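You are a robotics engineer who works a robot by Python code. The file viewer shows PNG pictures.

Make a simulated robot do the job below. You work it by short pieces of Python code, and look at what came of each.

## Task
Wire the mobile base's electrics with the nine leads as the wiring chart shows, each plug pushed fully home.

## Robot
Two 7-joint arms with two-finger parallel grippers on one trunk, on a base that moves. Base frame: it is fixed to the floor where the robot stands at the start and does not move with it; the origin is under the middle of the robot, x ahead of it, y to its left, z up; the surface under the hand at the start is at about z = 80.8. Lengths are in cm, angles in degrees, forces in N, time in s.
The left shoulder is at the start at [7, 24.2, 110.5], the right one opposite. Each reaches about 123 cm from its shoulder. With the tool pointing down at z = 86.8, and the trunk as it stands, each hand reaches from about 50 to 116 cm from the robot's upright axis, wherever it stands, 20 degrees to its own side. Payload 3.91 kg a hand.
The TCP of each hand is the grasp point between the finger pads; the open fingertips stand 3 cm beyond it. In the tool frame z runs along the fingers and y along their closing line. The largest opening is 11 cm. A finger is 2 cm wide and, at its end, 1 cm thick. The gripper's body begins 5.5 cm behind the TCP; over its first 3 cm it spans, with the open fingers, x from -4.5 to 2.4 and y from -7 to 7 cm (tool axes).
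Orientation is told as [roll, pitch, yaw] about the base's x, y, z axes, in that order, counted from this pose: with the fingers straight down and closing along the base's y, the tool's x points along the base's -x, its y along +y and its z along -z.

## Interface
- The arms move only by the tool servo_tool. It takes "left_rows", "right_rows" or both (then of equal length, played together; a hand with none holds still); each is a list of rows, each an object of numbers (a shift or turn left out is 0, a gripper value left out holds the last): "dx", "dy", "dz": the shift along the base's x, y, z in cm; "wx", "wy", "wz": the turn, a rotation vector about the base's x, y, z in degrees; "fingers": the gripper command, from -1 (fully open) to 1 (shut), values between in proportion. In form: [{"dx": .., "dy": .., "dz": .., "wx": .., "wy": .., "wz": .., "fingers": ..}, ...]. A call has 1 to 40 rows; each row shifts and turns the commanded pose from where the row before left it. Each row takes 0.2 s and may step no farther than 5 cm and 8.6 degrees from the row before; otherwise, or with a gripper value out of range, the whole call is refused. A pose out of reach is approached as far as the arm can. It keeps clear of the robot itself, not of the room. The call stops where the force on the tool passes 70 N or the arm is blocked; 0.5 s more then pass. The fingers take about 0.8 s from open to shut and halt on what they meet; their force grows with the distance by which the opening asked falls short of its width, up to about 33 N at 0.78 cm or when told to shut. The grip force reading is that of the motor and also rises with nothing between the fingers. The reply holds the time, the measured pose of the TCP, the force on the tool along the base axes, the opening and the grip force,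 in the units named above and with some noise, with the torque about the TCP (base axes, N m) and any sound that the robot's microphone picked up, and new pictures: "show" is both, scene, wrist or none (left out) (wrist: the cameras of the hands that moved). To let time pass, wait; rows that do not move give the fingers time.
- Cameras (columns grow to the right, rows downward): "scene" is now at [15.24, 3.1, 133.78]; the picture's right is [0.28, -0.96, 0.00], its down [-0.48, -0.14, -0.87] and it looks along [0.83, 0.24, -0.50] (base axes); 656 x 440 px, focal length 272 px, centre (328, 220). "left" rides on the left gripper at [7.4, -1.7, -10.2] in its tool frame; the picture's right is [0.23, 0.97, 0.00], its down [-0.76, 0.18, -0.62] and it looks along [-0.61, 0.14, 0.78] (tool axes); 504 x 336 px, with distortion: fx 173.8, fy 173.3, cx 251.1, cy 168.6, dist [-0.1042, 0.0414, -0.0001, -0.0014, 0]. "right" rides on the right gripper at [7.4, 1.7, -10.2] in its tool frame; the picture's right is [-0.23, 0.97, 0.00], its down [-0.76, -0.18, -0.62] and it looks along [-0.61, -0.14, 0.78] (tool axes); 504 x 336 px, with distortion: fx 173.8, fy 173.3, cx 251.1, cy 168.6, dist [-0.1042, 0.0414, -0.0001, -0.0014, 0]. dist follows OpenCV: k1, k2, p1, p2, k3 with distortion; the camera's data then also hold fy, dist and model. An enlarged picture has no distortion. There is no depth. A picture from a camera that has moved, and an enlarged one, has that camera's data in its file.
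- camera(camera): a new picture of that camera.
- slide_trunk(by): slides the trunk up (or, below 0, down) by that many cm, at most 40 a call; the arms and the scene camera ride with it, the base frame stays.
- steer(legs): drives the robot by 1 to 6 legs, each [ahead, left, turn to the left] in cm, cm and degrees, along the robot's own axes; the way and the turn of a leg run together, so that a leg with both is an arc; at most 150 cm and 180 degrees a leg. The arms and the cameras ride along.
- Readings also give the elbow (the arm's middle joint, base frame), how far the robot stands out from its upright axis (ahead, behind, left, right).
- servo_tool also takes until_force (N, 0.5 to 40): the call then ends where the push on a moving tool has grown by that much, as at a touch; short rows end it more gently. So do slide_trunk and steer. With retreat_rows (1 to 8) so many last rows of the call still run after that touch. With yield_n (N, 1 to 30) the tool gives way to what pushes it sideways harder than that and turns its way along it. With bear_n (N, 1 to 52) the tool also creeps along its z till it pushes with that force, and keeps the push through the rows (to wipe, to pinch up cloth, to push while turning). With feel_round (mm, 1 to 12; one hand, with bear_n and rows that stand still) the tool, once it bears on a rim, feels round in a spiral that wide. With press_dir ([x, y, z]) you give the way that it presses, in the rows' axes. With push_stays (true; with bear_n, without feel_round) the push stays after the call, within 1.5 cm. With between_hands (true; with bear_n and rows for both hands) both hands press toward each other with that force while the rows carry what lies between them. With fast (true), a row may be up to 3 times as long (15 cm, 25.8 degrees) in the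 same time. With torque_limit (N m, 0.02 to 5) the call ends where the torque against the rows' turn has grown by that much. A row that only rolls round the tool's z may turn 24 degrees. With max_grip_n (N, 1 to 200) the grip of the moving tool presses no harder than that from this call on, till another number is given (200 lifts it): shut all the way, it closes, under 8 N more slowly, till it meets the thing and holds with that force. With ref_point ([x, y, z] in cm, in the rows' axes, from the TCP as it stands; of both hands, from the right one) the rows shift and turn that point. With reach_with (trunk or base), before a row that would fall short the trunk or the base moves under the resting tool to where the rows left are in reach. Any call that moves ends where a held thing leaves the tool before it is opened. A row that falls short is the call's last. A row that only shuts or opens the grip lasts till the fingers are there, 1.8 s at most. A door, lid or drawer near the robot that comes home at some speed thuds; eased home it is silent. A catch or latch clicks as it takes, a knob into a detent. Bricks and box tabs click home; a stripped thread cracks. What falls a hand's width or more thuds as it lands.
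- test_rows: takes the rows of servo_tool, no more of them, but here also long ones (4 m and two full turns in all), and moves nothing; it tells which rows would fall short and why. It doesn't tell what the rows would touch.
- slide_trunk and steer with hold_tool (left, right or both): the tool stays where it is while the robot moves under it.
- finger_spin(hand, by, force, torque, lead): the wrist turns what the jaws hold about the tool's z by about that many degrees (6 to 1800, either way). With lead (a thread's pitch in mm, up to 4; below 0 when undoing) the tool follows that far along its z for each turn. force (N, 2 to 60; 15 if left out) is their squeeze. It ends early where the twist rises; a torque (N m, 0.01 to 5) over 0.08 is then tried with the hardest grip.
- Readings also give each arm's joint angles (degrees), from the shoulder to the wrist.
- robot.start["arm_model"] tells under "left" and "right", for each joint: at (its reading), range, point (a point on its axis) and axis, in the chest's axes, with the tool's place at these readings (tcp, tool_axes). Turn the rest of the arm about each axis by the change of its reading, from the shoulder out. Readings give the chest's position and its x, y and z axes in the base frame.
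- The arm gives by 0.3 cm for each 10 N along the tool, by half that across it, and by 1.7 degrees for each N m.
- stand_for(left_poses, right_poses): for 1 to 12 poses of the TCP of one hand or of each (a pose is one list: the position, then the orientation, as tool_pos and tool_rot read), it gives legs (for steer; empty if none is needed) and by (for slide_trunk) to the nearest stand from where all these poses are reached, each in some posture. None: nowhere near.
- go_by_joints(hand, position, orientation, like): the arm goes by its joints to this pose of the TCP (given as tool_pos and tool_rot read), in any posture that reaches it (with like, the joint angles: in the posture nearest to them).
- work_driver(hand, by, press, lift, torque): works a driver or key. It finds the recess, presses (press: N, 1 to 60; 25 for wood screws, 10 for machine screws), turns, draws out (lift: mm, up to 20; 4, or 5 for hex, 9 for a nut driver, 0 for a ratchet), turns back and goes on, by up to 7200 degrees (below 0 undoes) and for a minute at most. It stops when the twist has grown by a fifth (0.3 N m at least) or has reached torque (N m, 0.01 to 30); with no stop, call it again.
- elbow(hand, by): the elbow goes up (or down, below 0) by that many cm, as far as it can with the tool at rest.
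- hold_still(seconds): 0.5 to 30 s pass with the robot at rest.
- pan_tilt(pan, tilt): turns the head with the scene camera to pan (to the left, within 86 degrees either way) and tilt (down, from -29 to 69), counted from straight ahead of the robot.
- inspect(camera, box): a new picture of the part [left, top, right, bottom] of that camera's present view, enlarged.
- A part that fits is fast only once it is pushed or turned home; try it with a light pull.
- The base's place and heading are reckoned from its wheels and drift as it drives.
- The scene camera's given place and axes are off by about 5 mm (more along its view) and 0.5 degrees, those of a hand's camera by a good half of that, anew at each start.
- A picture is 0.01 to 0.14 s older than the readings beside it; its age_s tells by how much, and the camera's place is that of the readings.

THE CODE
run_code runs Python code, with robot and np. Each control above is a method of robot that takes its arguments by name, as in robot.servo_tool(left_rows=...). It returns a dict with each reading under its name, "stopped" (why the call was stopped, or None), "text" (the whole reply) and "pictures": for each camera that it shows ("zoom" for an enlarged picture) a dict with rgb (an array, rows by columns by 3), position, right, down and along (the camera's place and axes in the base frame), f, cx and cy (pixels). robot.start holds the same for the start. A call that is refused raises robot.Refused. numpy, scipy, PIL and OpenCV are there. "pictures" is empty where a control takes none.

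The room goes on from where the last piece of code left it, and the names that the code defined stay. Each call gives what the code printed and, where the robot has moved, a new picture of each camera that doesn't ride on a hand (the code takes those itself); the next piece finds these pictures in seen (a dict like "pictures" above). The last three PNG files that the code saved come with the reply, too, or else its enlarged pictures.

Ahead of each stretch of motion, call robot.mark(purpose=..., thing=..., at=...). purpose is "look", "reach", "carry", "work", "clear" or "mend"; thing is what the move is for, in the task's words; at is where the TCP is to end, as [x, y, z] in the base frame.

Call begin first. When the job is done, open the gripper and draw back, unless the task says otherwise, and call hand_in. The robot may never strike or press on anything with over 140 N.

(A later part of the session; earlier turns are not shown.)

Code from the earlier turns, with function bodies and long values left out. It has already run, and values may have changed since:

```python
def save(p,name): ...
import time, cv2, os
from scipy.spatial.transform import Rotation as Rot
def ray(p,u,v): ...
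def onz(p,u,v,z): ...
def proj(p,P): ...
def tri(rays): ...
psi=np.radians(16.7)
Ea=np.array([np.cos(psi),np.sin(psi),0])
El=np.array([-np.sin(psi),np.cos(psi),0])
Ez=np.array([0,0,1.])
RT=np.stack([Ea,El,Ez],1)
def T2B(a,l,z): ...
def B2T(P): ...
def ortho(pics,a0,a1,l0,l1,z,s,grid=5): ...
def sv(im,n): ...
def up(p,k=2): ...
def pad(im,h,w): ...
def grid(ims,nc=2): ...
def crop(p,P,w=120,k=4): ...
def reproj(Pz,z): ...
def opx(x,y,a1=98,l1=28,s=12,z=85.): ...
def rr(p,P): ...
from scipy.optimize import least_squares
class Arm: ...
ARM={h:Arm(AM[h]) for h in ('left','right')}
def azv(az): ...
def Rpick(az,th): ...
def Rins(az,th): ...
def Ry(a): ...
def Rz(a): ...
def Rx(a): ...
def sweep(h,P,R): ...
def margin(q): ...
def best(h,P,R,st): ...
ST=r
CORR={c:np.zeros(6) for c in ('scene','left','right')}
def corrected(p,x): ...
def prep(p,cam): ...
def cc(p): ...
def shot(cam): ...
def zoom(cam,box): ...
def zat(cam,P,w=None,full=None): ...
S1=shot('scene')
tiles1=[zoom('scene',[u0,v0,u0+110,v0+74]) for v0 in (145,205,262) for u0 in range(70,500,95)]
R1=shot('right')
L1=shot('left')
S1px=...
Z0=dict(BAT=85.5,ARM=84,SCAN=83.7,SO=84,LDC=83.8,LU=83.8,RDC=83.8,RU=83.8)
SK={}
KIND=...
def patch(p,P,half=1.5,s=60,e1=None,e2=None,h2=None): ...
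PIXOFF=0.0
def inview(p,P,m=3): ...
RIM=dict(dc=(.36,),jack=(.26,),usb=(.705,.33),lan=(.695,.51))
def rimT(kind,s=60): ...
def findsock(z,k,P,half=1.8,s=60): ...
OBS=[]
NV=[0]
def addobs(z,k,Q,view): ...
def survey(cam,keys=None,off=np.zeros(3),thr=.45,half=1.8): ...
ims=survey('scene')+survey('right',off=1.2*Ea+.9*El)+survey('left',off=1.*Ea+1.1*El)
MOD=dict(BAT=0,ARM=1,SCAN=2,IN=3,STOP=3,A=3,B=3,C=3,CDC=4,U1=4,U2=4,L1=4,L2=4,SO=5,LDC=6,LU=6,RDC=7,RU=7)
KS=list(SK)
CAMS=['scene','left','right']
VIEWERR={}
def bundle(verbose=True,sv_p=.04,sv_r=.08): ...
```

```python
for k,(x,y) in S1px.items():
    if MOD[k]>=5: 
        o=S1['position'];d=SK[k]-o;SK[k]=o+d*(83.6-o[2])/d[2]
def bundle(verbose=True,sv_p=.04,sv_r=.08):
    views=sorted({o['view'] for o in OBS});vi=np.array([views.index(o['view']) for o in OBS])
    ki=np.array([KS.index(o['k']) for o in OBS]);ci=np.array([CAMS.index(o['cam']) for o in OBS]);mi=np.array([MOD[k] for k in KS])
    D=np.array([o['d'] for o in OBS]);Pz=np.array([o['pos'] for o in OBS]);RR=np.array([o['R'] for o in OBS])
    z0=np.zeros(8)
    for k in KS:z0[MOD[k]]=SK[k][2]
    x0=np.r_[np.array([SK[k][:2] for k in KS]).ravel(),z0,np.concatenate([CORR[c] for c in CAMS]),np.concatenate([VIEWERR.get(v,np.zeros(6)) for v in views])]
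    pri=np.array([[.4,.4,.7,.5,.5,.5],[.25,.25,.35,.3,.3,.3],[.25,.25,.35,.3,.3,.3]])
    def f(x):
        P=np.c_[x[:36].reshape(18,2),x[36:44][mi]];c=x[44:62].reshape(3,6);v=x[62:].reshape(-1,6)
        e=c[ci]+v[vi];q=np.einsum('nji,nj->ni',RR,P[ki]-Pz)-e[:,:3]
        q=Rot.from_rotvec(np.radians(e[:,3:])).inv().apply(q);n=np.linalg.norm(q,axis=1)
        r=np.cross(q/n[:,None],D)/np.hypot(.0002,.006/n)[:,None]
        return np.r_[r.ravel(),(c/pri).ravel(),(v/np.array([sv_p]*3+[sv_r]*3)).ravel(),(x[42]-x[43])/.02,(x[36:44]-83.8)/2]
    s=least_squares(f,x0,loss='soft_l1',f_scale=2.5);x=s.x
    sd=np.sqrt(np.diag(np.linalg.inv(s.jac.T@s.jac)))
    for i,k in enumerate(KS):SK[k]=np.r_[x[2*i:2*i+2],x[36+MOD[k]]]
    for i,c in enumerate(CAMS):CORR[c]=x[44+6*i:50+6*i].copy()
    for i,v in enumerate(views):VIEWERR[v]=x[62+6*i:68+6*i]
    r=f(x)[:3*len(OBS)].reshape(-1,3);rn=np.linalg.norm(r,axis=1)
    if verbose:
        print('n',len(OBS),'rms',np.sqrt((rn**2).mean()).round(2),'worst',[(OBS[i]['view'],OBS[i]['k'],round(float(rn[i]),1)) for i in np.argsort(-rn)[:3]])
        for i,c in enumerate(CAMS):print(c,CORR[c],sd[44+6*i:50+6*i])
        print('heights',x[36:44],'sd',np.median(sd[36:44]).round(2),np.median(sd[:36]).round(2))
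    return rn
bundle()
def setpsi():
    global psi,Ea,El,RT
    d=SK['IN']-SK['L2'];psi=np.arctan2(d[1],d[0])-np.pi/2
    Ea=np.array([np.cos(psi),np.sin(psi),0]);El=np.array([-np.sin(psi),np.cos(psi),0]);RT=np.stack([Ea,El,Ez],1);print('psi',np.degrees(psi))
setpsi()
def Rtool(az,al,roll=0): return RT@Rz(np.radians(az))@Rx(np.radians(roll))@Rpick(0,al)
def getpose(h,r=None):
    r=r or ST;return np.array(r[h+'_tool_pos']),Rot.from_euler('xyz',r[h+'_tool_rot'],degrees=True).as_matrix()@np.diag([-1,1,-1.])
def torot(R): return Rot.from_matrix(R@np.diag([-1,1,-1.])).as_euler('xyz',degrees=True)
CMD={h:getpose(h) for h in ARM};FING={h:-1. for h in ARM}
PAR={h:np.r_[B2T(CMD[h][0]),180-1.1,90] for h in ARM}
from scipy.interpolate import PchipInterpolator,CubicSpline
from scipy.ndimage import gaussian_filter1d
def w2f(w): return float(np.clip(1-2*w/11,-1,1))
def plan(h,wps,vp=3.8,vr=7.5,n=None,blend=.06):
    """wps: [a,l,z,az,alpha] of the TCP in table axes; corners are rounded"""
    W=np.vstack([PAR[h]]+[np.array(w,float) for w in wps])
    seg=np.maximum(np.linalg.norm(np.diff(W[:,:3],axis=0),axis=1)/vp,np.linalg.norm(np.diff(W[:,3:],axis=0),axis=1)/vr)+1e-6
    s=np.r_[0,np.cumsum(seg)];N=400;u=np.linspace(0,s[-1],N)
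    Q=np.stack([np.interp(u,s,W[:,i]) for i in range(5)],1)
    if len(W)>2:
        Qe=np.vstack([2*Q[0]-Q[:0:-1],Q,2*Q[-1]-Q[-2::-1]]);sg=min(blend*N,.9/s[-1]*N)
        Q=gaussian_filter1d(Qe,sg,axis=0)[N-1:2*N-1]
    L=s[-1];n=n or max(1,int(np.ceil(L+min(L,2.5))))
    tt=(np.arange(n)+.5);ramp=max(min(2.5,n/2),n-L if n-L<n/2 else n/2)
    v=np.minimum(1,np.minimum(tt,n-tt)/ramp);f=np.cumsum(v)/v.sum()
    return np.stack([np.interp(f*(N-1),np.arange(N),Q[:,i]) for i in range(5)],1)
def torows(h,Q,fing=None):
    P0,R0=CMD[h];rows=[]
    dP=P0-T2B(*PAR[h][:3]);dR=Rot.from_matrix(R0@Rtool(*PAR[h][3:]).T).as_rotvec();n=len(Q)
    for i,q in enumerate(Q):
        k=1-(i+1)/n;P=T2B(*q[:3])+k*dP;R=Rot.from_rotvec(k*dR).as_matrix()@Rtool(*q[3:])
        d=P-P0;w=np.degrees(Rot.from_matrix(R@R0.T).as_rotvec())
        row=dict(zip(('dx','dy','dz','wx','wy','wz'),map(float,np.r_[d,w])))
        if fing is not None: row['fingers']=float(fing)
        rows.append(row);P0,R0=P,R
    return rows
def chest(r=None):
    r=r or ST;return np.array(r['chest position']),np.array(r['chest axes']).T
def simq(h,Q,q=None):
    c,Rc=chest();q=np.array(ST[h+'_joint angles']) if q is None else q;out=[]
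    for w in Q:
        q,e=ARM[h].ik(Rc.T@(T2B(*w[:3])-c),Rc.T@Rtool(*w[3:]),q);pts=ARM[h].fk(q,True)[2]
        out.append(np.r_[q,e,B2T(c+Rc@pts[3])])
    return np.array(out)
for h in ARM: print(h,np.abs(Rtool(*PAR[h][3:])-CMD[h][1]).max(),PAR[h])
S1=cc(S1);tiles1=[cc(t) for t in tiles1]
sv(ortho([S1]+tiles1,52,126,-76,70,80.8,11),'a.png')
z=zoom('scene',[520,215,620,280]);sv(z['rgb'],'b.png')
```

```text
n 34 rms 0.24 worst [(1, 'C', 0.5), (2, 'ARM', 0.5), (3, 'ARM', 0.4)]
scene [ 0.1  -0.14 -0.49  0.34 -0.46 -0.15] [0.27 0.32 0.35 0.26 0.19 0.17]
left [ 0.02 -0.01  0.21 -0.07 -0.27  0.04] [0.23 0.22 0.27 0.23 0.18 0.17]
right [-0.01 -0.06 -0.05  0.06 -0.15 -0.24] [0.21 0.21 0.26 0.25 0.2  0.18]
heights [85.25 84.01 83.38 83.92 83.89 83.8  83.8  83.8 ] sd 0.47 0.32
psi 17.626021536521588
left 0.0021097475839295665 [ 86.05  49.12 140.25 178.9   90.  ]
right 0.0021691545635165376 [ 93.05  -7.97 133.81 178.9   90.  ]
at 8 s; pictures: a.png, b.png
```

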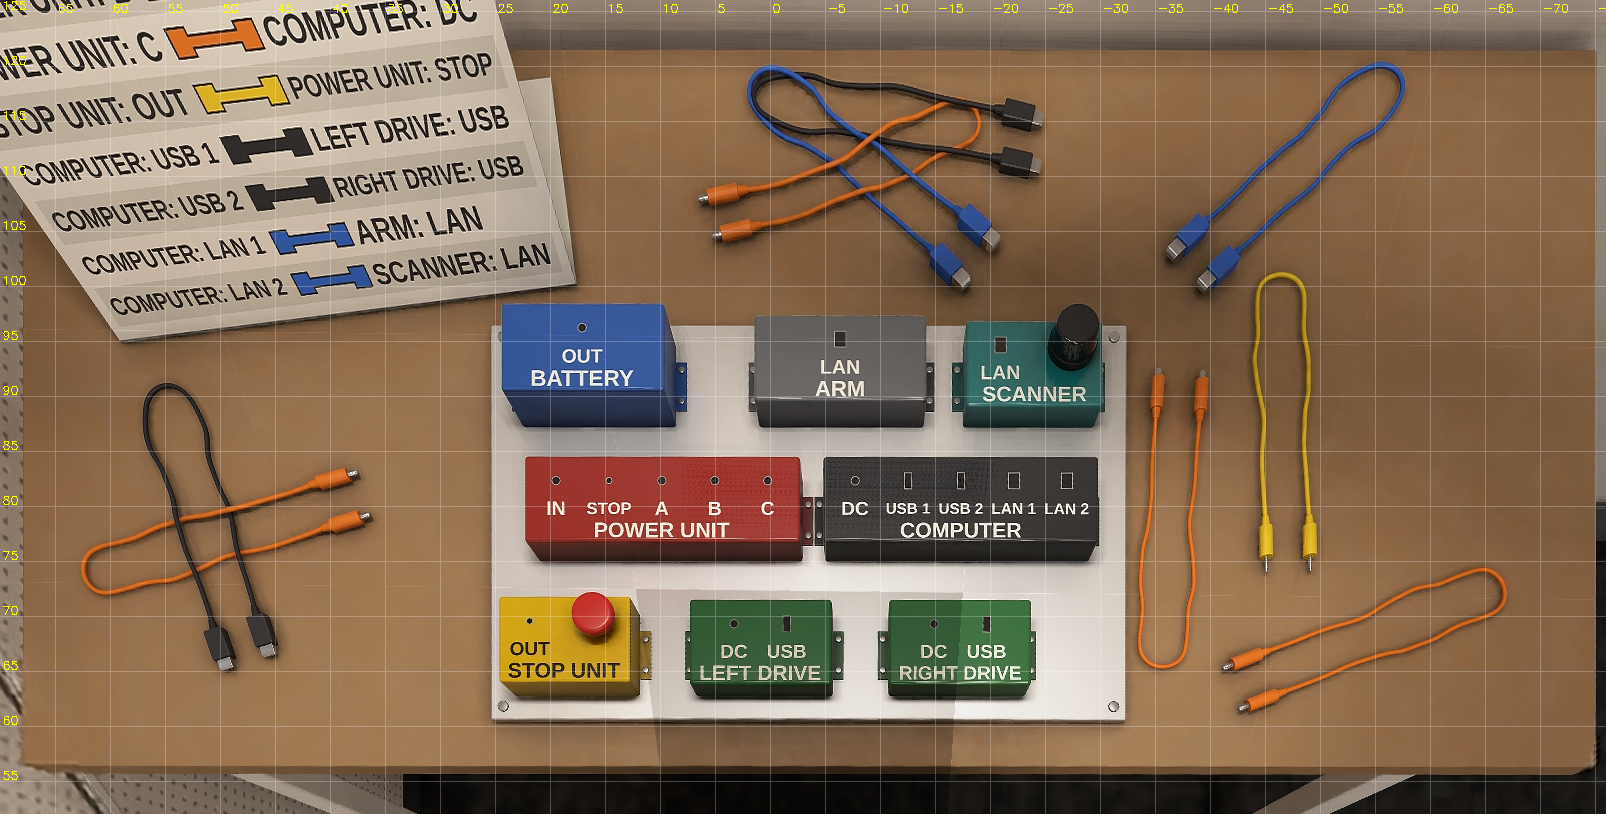

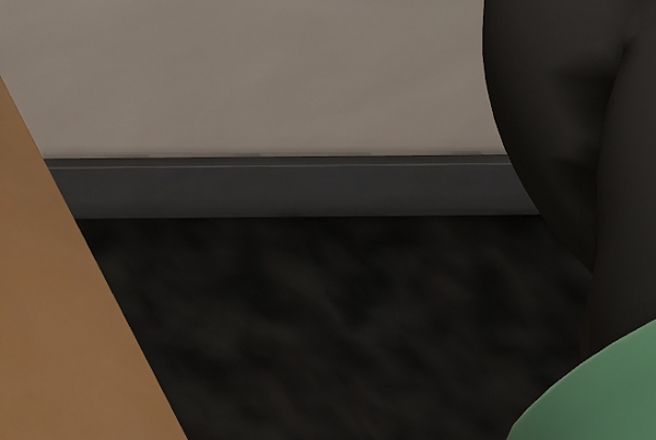

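```python
print('skirting',B2T(onz(z,300,216,0)))
ZT=80.8
def tcp_for(G,az,al,g):
    """TCP (table axes) so that tool point g lies at G"""
    return np.r_[np.array(G)-Rz(np.radians(az))@Rpick(0,al)@np.array(g),az,al]
np.set_printoptions(precision=1)
hov=tcp_for([105.2,-38.4,ZT+7],137,45,[-1,0,3]);print(hov)
gr=tcp_for([105.2,-38.4,ZT+.1],137,45,[-1,0,3])
ins=tcp_for([92.5,-20.4,86],90,135,[-.6,0,2.6])
Q=plan('right',[hov,gr,gr+[0,0,6,0,0],ins+[0,0,5,0,0],ins]);print(simq('right',Q)[::3])
Ql=plan('left',[[84,24,116,200,65]]);print(simq('left',Ql)[::2])
np.set_printoptions(precision=2)
print(robot.test_rows(right_rows=torows('right',Q[::2]))['text'])
print(robot.test_rows(left_rows=torows('left',Ql))['text'])
```

```text
skirting [ 123.11 -168.      0.  ]
[106.2 -39.4  90.6 137.   45. ]
[[  87.2   23.4  -70.    98.7  -89.2  109.2 -104.5    0.    76.6  -52.6  136. ]
 [  82.5   27.3  -70.8   96.5  -87.7  108.1 -103.5    0.    75.   -55.9  131.9]
 [  76.2   31.6  -71.4   91.1  -85.3  105.9 -104.     0.    72.3  -59.5  126.9]
 [  70.4   34.2  -71.2   82.6  -82.1  103.5 -106.7    0.    69.8  -61.7  122.6]
 [  65.2   34.4  -70.4   70.1  -78.2  101.9 -111.7    0.    68.2  -61.8  118.8]
 [  61.3   31.2  -69.4   52.8  -74.7  101.7 -119.7    0.    68.3  -59.2  115.3]
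 [  60.2   30.   -69.6   49.   -75.   100.2 -121.6    0.    68.3  -58.1  114.2]
 [  59.8   37.4  -71.4   70.7  -84.    86.6 -101.4    0.    65.   -64.1  115.6]
 [  62.1   39.5  -77.9   86.5 -102.7   80.3  -74.2    0.    64.6  -65.7  117.3]
 [  65.3   35.4  -85.    94.1 -119.4   89.6  -48.8    0.    67.5  -62.5  118.2]
 [  67.5   27.1  -91.2   93.8 -126.6  107.5  -30.5    0.    71.6  -55.5  118.1]
 [  72.3   19.2 -103.6   87.9 -120.4  113.   -18.2    0.    75.2  -48.6  120.5]]
[[  92.4   76.6  -69.   101.8   95.9 -113.    27.     0.    43.7   66.6  139.3]
 [  90.2   75.3  -70.7  104.7   97.8 -112.4   34.9    0.    45.    66.2  138.6]
 [  87.1   72.8  -73.   107.7  100.8 -110.7   45.6    0.    47.2   65.4  137.4]
 [  83.9   69.7  -75.3  109.5  103.6 -108.1   55.5    0.    49.9   64.2  135.9]
 [  80.5   66.1  -77.5  110.2  106.3 -104.5   64.2    0.    52.8   62.6  133.9]
 [  78.    63.2  -78.9  110.   108.  -101.4   69.6    0.    54.9   61.3  132.2]]
every row is in reach
every row is in reach
at 8 s; pictures: scene
```

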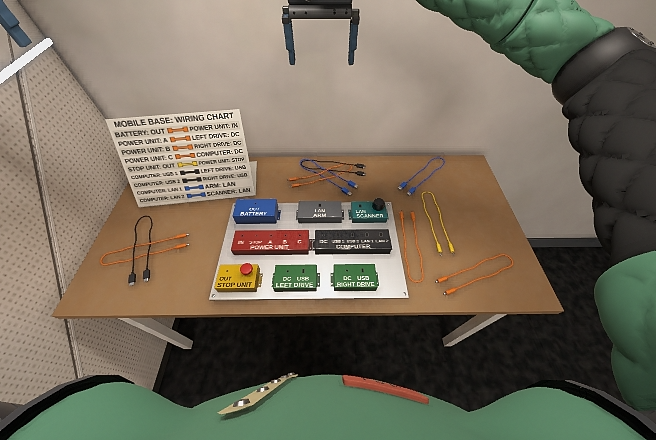

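```python
LOG=[]
def status(r,hs):
    s='t=%.1f stopped=%s'%(r['clock'],r['stopped'])
    for h in hs:
        P,R=getpose(h,r);Pc,Rc=CMD[h]
        s+='\n %s tcp %s err %s rot %s F %s w %.2f gf %.1f\n   q %s elbow %s'%(h,B2T(P),B2T(P-Pc),B2T(np.degrees(Rot.from_matrix(R@Rc.T).as_rotvec())),B2T(r[h+'_force']),r[h+'_gripper_width'],r[h+'_gripper_force'],np.round(r[h+'_joint angles']),B2T(r[h+'_elbow']))
    known=('clock','left_','right_','trunk travel','robot x','stands out','chest ','head pan')
    ex=[l for l in r['text'].split('\n') if not l.startswith(known)]
    if ex: s+='\n  NOTE '+' | '.join(ex)
    print(s)
def resync(h,r):
    P,R=getpose(h,r);CMD[h]=(P,R);PAR[h]=np.r_[B2T(P),PAR[h][3:]]
def run(Qs,fing={},quiet=False,**kw):
    global ST
    n=max(len(Q) for Q in Qs.values());rows={}
    for h,Q in Qs.items():
        if len(Q)<n: Qs[h]=Q=np.vstack([Q]+[Q[-1:]]*(n-len(Q)))
        rows[h]=torows(h,Q,w2f(fing[h]) if h in fing else None)
    for i in range(0,n,40):
        r=robot.servo_tool(**{h+'_rows':v[i:i+40] for h,v in rows.items()},**kw);ST=r;LOG.append(r['text'])
        if r['stopped']: break
    for h,Q in Qs.items():
        PAR[h]=Q[-1].copy();CMD[h]=(T2B(*Q[-1][:3]),Rtool(*Q[-1][3:]))
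    if not quiet or r['stopped']: status(r,Qs)
    if r['stopped']:
        for h in Qs: resync(h,r)
    return r
hov=tcp_for([105.2,-38.4,ZT+7],137,45,[-1,0,3])
robot.mark(purpose='reach',thing='blue lead, first plug',at=T2B(*hov[:3]).tolist())
Qr=plan('right',[hov]);Ql=plan('left',[[82,20,113,200,65]])
r=run(dict(right=Qr,left=Ql),fing=dict(right=3.2,left=3.2))
sv(grid([shot('left'),shot('right')]),'a.png')
```

```text
t=9.0 stopped=stopped in row 3 (left hand): the arm was blocked; the commanded pose is now the measured one
 right tcp [ 93.27  -8.58 132.88] err [-12.96  30.79  42.25] rot [-17.42 -41.63  39.06] F [-0.6   0.09 -0.1 ] w 3.15 gf 0.0
   q [  89.   25.  -72.  100.  -87.  108. -104.] elbow [ 75.98 -54.05 137.64]
 left tcp [ 86.07  48.66 139.65] err [ 4.07 28.66 26.65] rot [  4.   -24.   -20.29] F [ 0.27  1.17 -0.1 ] w 3.19 gf 0.1
   q [  86.   76.  -61.  103.   95. -115.   28.] elbow [ 43.95  66.49 138.14]
  NOTE left joints allow a turn about the tool's z of: [200.0, -140.0] | right joints allow a turn about the tool's z of: [280.0, -60.0] | the left forearm leant on something, up to 27 N | stops so far: 1 | stopped in row 3 (left hand): the arm was blocked; the commanded pose is now the measured one
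at 9 s; pictures: scene, a.png
```

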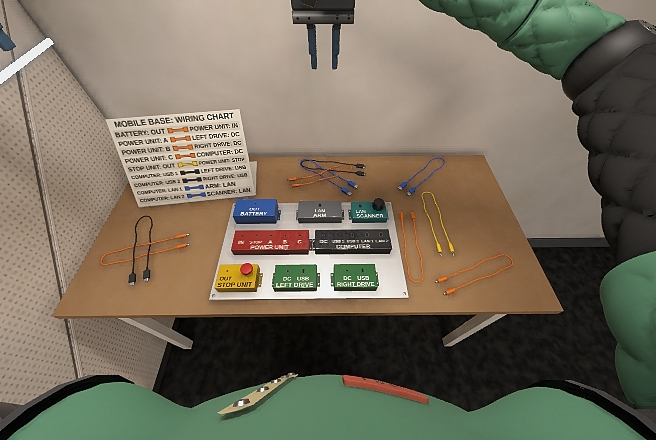

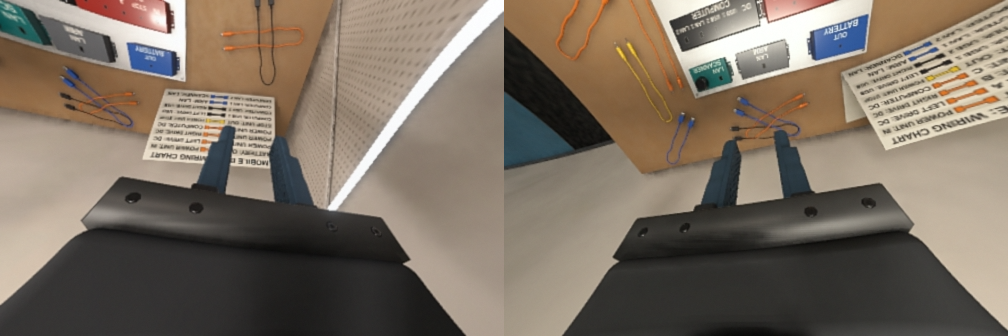

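```python
L=shot('left');S=shot('scene')
def plane(p,a,b):
    o,d1=ray(p,*a);_,d2=ray(p,*b);n=np.cross(d1,d2);return o,n/np.linalg.norm(n)
o,n=plane(L,(334,204),(497,6))
for uv in [(0,78),(48,42)]:
    o2,d=ray(S,*uv);print(B2T(o2+d*((o-o2)@n)/(d@n)))
print(B2T(ST['chest position']),ST['robot x, y, heading'])
```

```text
[103.06  73.37 123.09]
[123.17  72.8  123.58]
[ 20.37  -8.54 137.22] [21.07, -2.81, 16.4]
at 9 s; pictures: none, as the robot has not moved
```

```python
def resync(h,r):
    P,R=getpose(h,r);CMD[h]=(P,R);M=RT.T@R;y=M[:,1]
    y0=Rpick(0,90)[:,1];az=np.degrees(np.arctan2(y[1],y[0])-np.arctan2(y0[1],y0[0]))
    az+=360*np.round((PAR[h][3]-az)/360);z=Rz(-np.radians(az))@M[:,2]
    PAR[h]=np.r_[B2T(P),az,np.degrees(np.arctan2(-z[2],z[0]))]
for h in ARM: resync(h,ST);print(PAR[h])
def elbow_maxl(h,w):
    c,Rc=chest();q,el=sweep(h,Rc.T@(T2B(*w[:3])-c),Rc.T@Rtool(*w[3:]))
    return ((c+el@Rc.T)@El).max() if len(el) else np.nan
Ql=plan('left',[[95,34,138,180,88],[86,20,114,200,65]])
print(np.round([elbow_maxl('left',w) for w in np.vstack([PAR['left'],Ql])],1))
print(np.round(simq('left',Ql)[::2],0))
```

```text
[ 86.07  48.66 139.65 179.38  89.2 ]
[ 93.27  -8.58 132.88 178.08  89.2 ]
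[66.7 66.6 66.1 65.1 63.8 62.4 61.2 60.7 60.5 60.3 60.  59.7 59.4 59.  58.8 58.7]
[[  93.   76.  -70.  102.   96. -113.   28.    0.   44.   66.  139.]
 [  92.   71.  -70.  101.   96. -113.   32.    0.   48.   65.  139.]
 [  92.   65.  -71.   99.   96. -112.   37.    0.   54.   62.  139.]
 [  90.   61.  -72.  100.   97. -111.   45.    0.   57.   60.  138.]
 [  86.   61.  -74.  104.  100. -109.   54.    0.   57.   60.  136.]
 [  82.   60.  -76.  106.  103. -106.   63.    0.   58.   59.  134.]
 [  78.   59.  -78.  107.  106. -102.   70.    0.   58.   59.  131.]
 [  76.   58.  -79.  108.  107. -100.   72.    0.   59.   59.  130.]]
at 9 s; pictures: none, as the robot has not moved
```

```python
robot.mark(purpose='reach',thing='blue lead, first plug',at=T2B(*hov[:3]).tolist())
Qr=plan('right',[hov]);Ql=plan('left',[[95,34,138,180,88],[86,20,114,200,65]])
r=run(dict(right=Qr,left=Ql),fing=dict(right=3.2,left=3.2))
sv(grid([shot('left'),shot('right')]),'a.png')
```

```text
t=13.5 stopped=None
 right tcp [106.24 -39.46  90.83] err [ 0.  -0.1  0.2] rot [-0.   -0.   -0.03] F [-0.1   0.35 -0.1 ] w 3.15 gf 0.1
   q [  66.   34.  -80.   54.  -65.   98. -120.] elbow [ 68.27 -60.98 118.61]
 left tcp [ 85.75  19.78 114.32] err [-0.25 -0.22  0.32] rot [ 0.36 -0.19 -0.25] F [-0.82  0.05  0.5 ] w 3.19 gf 0.0
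   q [ 80.  59. -83. 110. 108. -98.  73.] elbow [ 57.91  58.91 132.47]
  NOTE left joints allow a turn about the tool's z of: [240.0, -100.0] | right joints allow a turn about the tool's z of: [310.0, -50.0] | the left forearm leant on something, up to 4 N | stops so far: 1
at 14 s; pictures: scene, a.png
```

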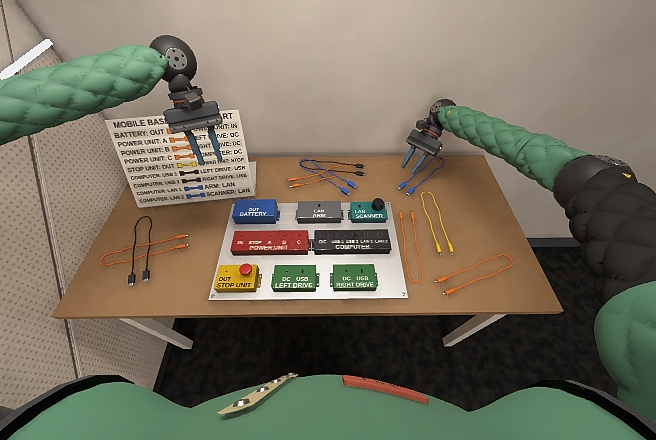

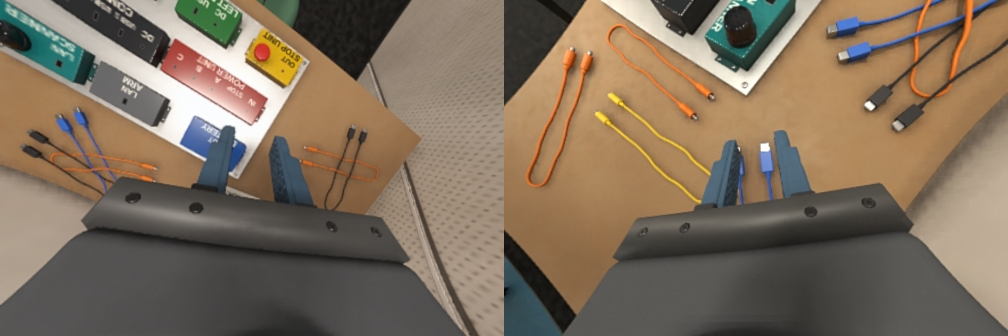

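```python
print(ST['chest position'],ST['chest axes'],ST['robot x, y, heading'])
ims=survey('scene')+survey('right')+survey('left')
sv(grid(ims[18:],7),'a.png');bundle();setpsi()
def planeview(cam,G,az,half=4,s=60,z=None,w=None):
    P=T2B(*G);z=z or zat(cam,P,w=w);t=RT@azv(az);im=patch(z,P,half,s,t,np.cross(Ez,t))
    n=im.shape[0]
    for i in range(-int(half),int(half)+1):
        c=int(n/2+i*s);col=(255,255,0) if i==0 else (255,255,255)
        for j in range(0,n,12): im[c:c+1,j:j+2]=col;im[j:j+2,c:c+1]=col
    return im
G=[104.7,-37.9,ZT+1.2]
sv(grid([planeview('right',G,137,4,80),planeview('scene',G,137,4,80)]),'b.png')
```

```text
[22.33, -2.35, 137.35] [[0.9585, 0.285, -0.0104], [-0.285, 0.9585, -0.0007], [0.0097, 0.0037, 0.9999]] [21.07, -2.81, 16.5]
n 65 rms 0.27 worst [(2, 'ARM', 0.6), (3, 'STOP', 0.6), (6, 'CDC', 0.5)]
scene [ 0.   -0.31 -0.5   0.27 -0.43 -0.1 ] [0.23 0.26 0.24 0.2  0.13 0.14]
left [-0.15 -0.    0.21  0.01 -0.42  0.14] [0.18 0.16 0.2  0.18 0.12 0.14]
right [-0.   -0.08 -0.2   0.16 -0.24 -0.2 ] [0.18 0.19 0.23 0.21 0.15 0.16]
heights [85.62 84.4  83.8  84.31 84.3  84.32 83.82 83.82] sd 0.2 0.2
psi 17.53686514751199
at 14 s; pictures: a.png, b.png
```

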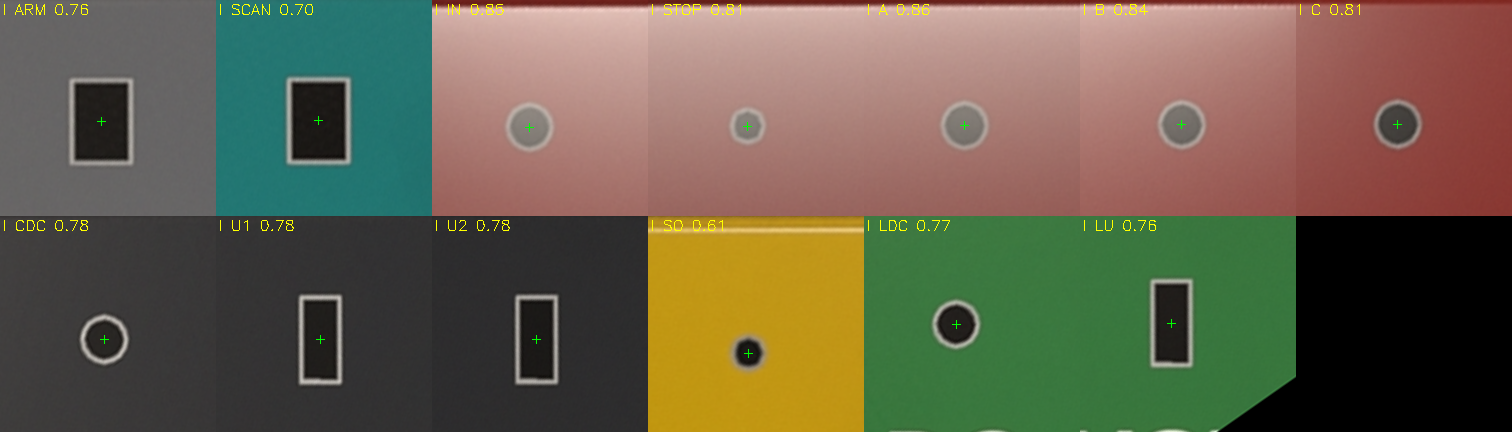

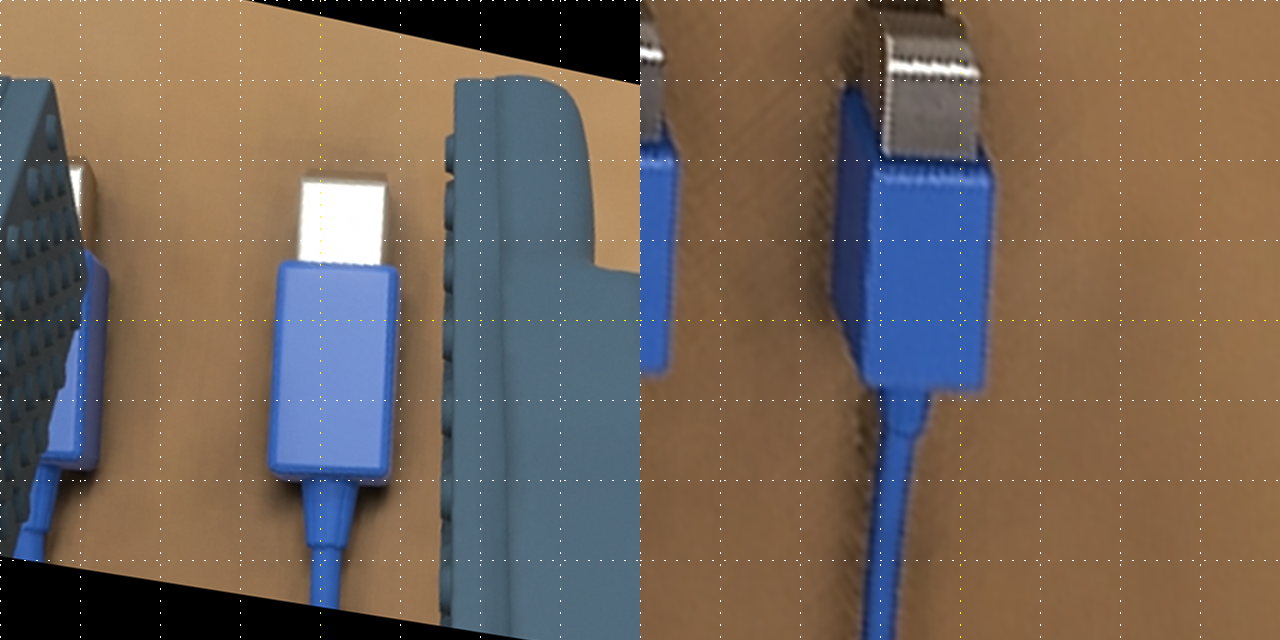

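```python
def pvpt(G,az,x,y,half=4,s=80):
    t=RT@azv(az);return T2B(*G)+(half-y/s)*t+(half-x/s)*np.cross(Ez,t)
Rr=shot('right');S=shot('scene');L=shot('left')
for a,b in [((279,262),(872-640,170)),((400,266),(995-640,173)),((268,475),(862-640,388)),((390,480),(985-640,392))]:
    P,e=tri([rr(Rr,pvpt(G,137,*a)),rr(S,pvpt(G,137,*b))]);print(B2T(P),np.round(e,2))
ims=[]
for G2,az in (([105.2,-38.3,80.9],137),([106.3,-19,80.9],-135),([91.5,-35.5,80.5],0)):
    ims+=[planeview(c,G2,az,3.5,60) for c in ('right','scene','left')]
sv(grid(ims,3),'b.png')
```

```text
[103.55 -37.76  80.96] [0.06 0.06]
[104.67 -36.64  80.95] [0.07 0.07]
[105.5  -39.76  80.94] [0.05 0.05]
[106.63 -38.65  80.92] [0.06 0.06]
at 14 s; pictures: b.png
```

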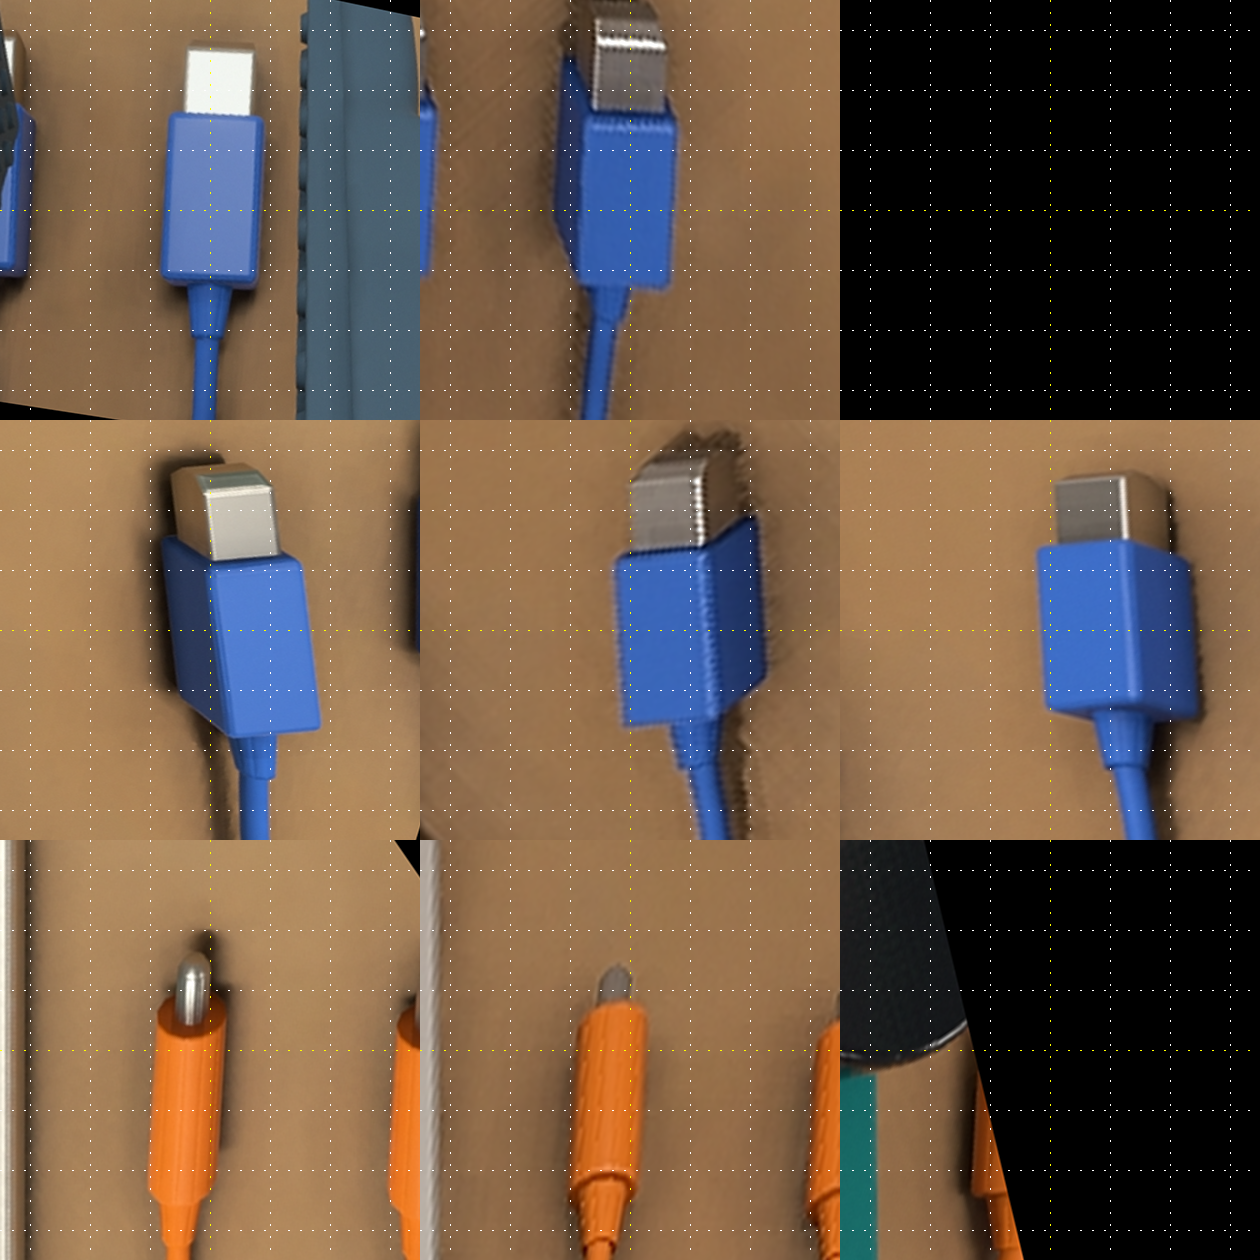

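```python
ZT=79.8
resync('right',ST);resync('left',ST)
F=np.array([104.11,-37.2]);az=134.4;t=azv(az)[:2]
g=tcp_for([*(F-2.0*t),ZT+.55],az,45,[-1,0,3])
robot.mark(purpose='reach',thing='blue lead, first plug',at=T2B(*g[:3]).tolist())
r=run(dict(right=plan('right',[g],vp=2.5)))
def line(h,d,n):
    return np.array([PAR[h]+np.r_[np.array(d,float)*(i+1)/n,0,0] for i in range(n)])
resync('right',r)
G=[105.2,-38.3,81.]
sv(grid([planeview('right',G,az,3,80,w=120),planeview('scene',G,az,3,80)]),'b.png')
```

```text
t=15.0 stopped=None
 right tcp [106.44 -39.65  83.19] err [-0.06 -0.02  0.01] rot [ 0.05 -0.05  0.09] F [-0.11  0.98  0.7 ] w 3.15 gf 0.2
   q [  62.   30.  -80.   45.  -66.   95. -125.] elbow [ 68.76 -57.77 115.28]
  NOTE right joints allow a turn about the tool's z of: [310.0, -40.0] | stops so far: 1
at 15 s; pictures: scene, b.png
```

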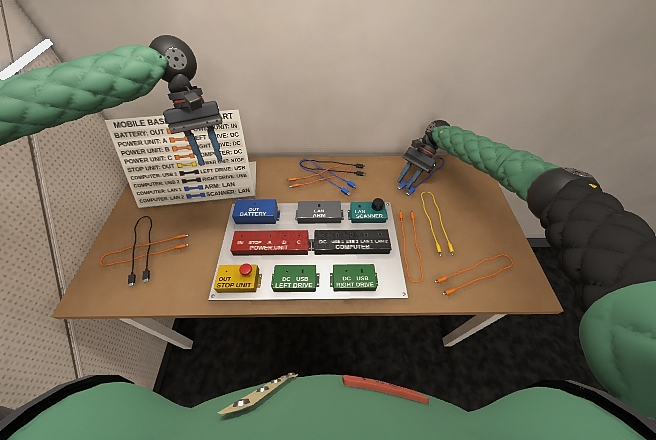

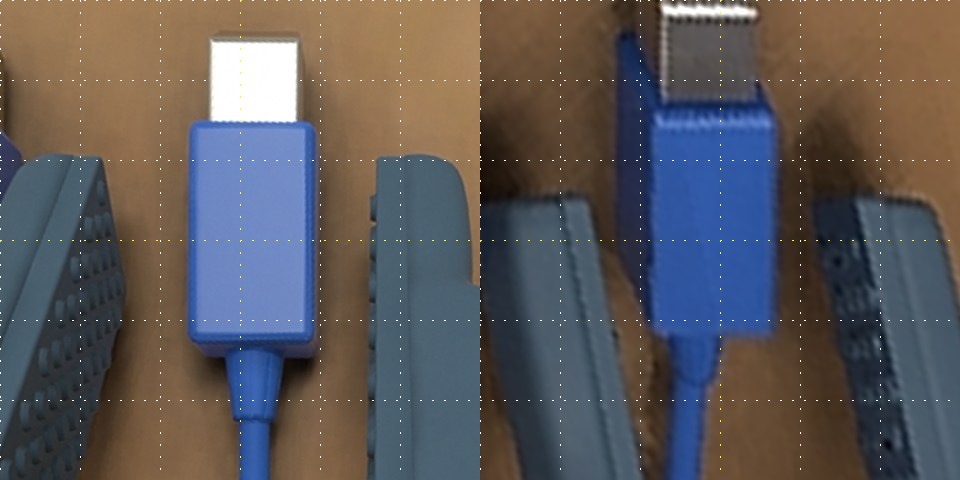

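```python
r=run(dict(right=line('right',[0,0,-1.2],12)),until_force=3)
P,R=getpose('right',r);print('corner',B2T(P+R@np.array([-1,0,3.])))
```

```text
t=16.5 stopped=stopped in row 5 (right hand): the force on the tool changed by as much as was asked; the commanded pose now lies on the row's line, as far along as the tool got
 right tcp [106.42 -39.54  82.92] err [-0.02  0.11  0.93] rot [-0.   -0.    0.27] F [-0.44 -0.07  0.5 ] w 3.15 gf 0.1
   q [  62.   30.  -80.   45.  -67.   95. -125.] elbow [ 68.66 -57.44 115.22]
  NOTE right joints allow a turn about the tool's z of: [310.0, -40.0] | stops so far: 1 | stopped in row 5 (right hand): the force on the tool changed by as much as was asked; the commanded pose now lies on the row's line, as far along as the tool got
corner [105.42 -38.54  80.09]
at 16 s; pictures: scene
```

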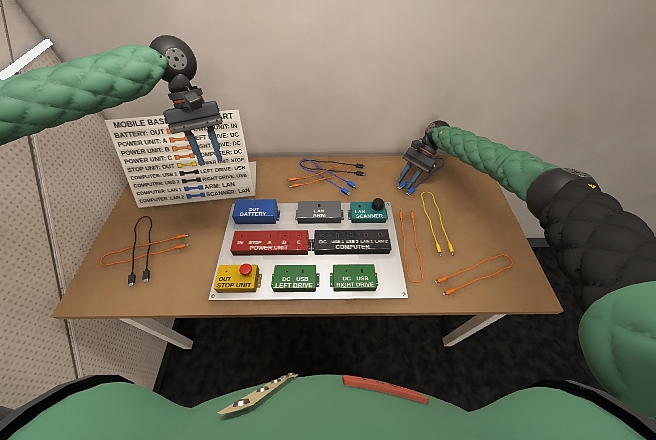

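```python
ZT=80.0
r=run(dict(right=line('right',[0,0,0],1)),fing=dict(right=0))
P,R=getpose('right',r);print('corner',B2T(P+R@np.array([-1,0,3.])))
sv(grid([planeview('right',G,az,3,80,w=120),planeview('scene',G,az,3,80)]),'b.png')
sv(up(shot('right'),2),'a.png')
```

```text
t=17.1 stopped=None
 right tcp [106.47 -39.6   82.84] err [ 0.05 -0.06 -0.08] rot [-0.05  0.05 -0.03] F [-0.    0.32  1.6 ] w 1.49 gf 33.2
   q [  62.   29.  -80.   45.  -67.   95. -125.] elbow [ 68.68 -57.35 115.31]
  NOTE right joints allow a turn about the tool's z of: [310.0, -40.0] | stops so far: 1
corner [105.47 -38.6   80.01]
at 17 s; pictures: scene, b.png, a.png
```

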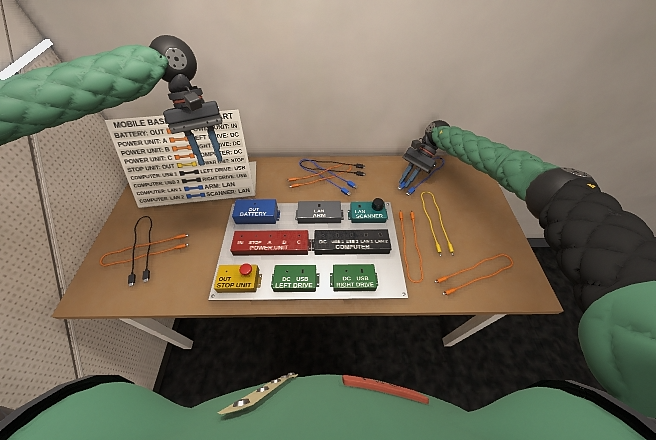

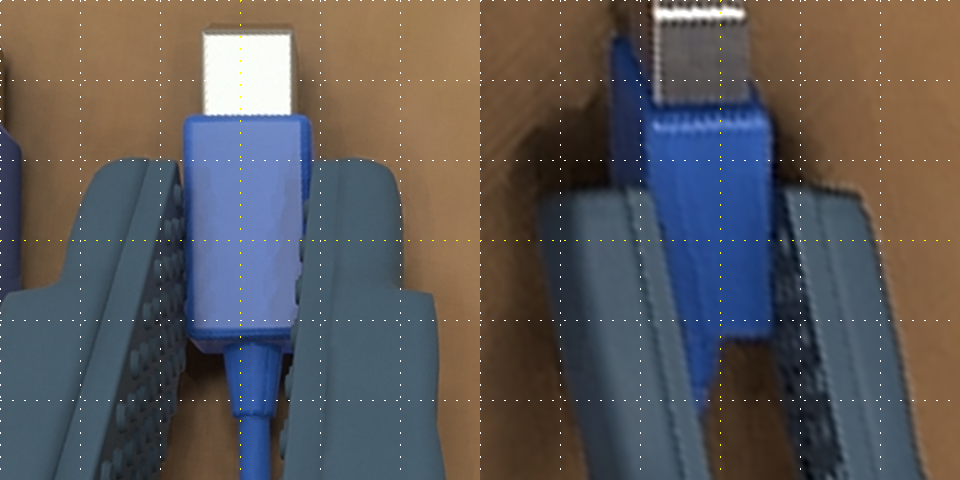

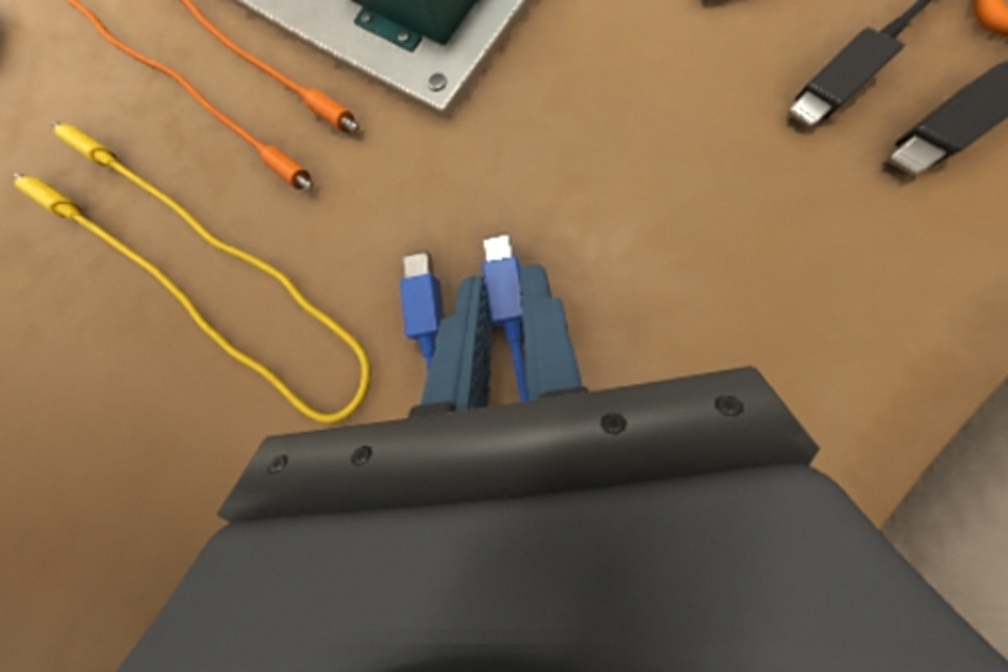

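```python
resync('right',r)
def totool(h,Pb,r=None):
    P,R=getpose(h,r);return R.T@(Pb-P)
Fb=pvpt(G,az,248,115,3,80);Fb[2]=80.55
gF=totool('right',Fb);print(gF);gF[1]=0
S=B2T(SK['SCAN']);print(S)
hv=tcp_for(S+[0,0,1.4+1.6],90,135,gF)
p0=PAR['right']
Q=plan('right',[p0+[-1.5,1.5,7,0,5],(p0+hv)/2+[0,0,9,0,0],hv+[0,0,3,0,0],hv])
print(len(Q),robot.test_rows(right_rows=torows('right',Q))['text'])
robot.mark(purpose='carry',thing='blue lead to SCANNER: LAN',at=T2B(*hv[:3]).tolist())
r=run(dict(right=Q))
sv(grid([up(shot('right'),1.3),zat('scene',SK['SCAN']+3*Ez,w=160)]),'a.png')
```

```text
[0.77 0.13 4.01]
[ 92.32 -20.31  83.8 ]
19 every row is in reach
t=21.3 stopped=None
 right tcp [ 92.33 -17.96  90.22] err [0.01 0.06 0.05] rot [-0.1  -0.    0.36] F [ 0.36 -0.53  0.  ] w 1.48 gf 33.0
   q [  83.   16. -118.   90. -108.  104.  -12.] elbow [ 77.67 -46.18 129.57]
  NOTE right joints allow a turn about the tool's z of: [190.0, -160.0] | stops so far: 1
at 21 s; pictures: scene, a.png
```

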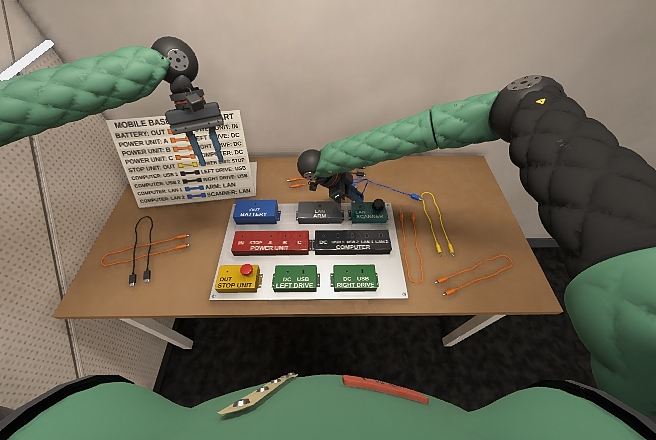

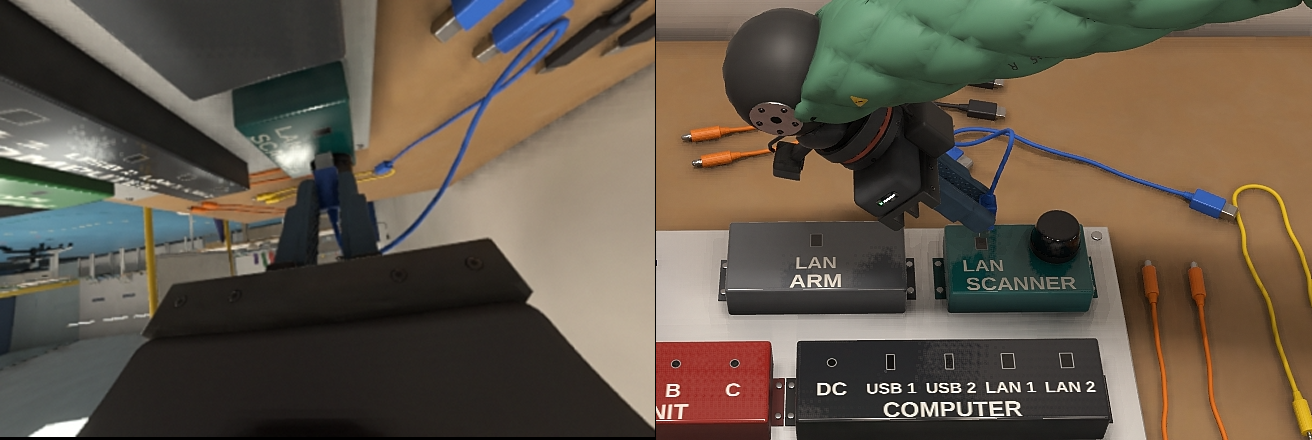

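```python
resync('right',r)
ims=survey('scene')+survey('right')
bundle();setpsi()
sv(grid(ims[-12:],6),'c.png')
zl=zat('left',T2B(103,-18,84),w=130)
zs=zat('scene',T2B(103,-22,84),w=110)
sv(grid([up(zl,1.3),zs]),'a.png')
def overlay(z,pts,col=(0,255,0),k=2):
    im=up(z,k)
    for P in pts:
        u,v=(proj(z,P)+.5)*k-.5;cv2.drawMarker(im,(int(round(u)),int(round(v))),col,0,7)
    return im
PL=dict(lan=dict(L=2.8,w=1.6,h=1.2,tl=1.4,tw=1.17,th=.8))
def plugpts(h,g,kind,th=45):
    P,R=getpose(h);d=PL[kind];c,s=np.cos(np.radians(th)),np.sin(np.radians(th))
    t=R@np.array([s,0,c]);n=R@np.array([c,0,-s]);y=R[:,1];F=P+R@g
    return [F+a*y*d['w']/2+b*n*d['h']/2 for a in(-1,1) for b in(-1,1)]+[F+t*d['tl']]
Pm=SK['SCAN']+1.5*Ez
pts=plugpts('right',gF,'lan')+[SK['SCAN']]
zz=[zat('right',Pm,w=100),zat('scene',Pm,w=40),zat('left',Pm,w=40)]
sv(grid([overlay(z,pts,k=kk) for z,kk in zip(zz,(1.5,1.15,1.5))]),'b.png')
```

```text
n 89 rms 0.27 worst [(3, 'STOP', 0.7), (2, 'ARM', 0.7), (6, 'CDC', 0.6)]
scene [ 0.09 -0.29 -0.47  0.39 -0.43 -0.14] [0.17 0.23 0.14 0.14 0.12 0.12]
left [-0.22 -0.03  0.11 -0.09 -0.45  0.08] [0.12 0.14 0.15 0.14 0.11 0.13]
right [-0.08 -0.12 -0.32 -0.05 -0.22 -0.21] [0.1  0.14 0.12 0.08 0.13 0.13]
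heights [85.75 84.55 83.95 84.42 84.42 84.4  83.91 83.91] sd 0.16 0.1
psi 17.57932756474476
at 21 s; pictures: c.png, a.png, b.png
```

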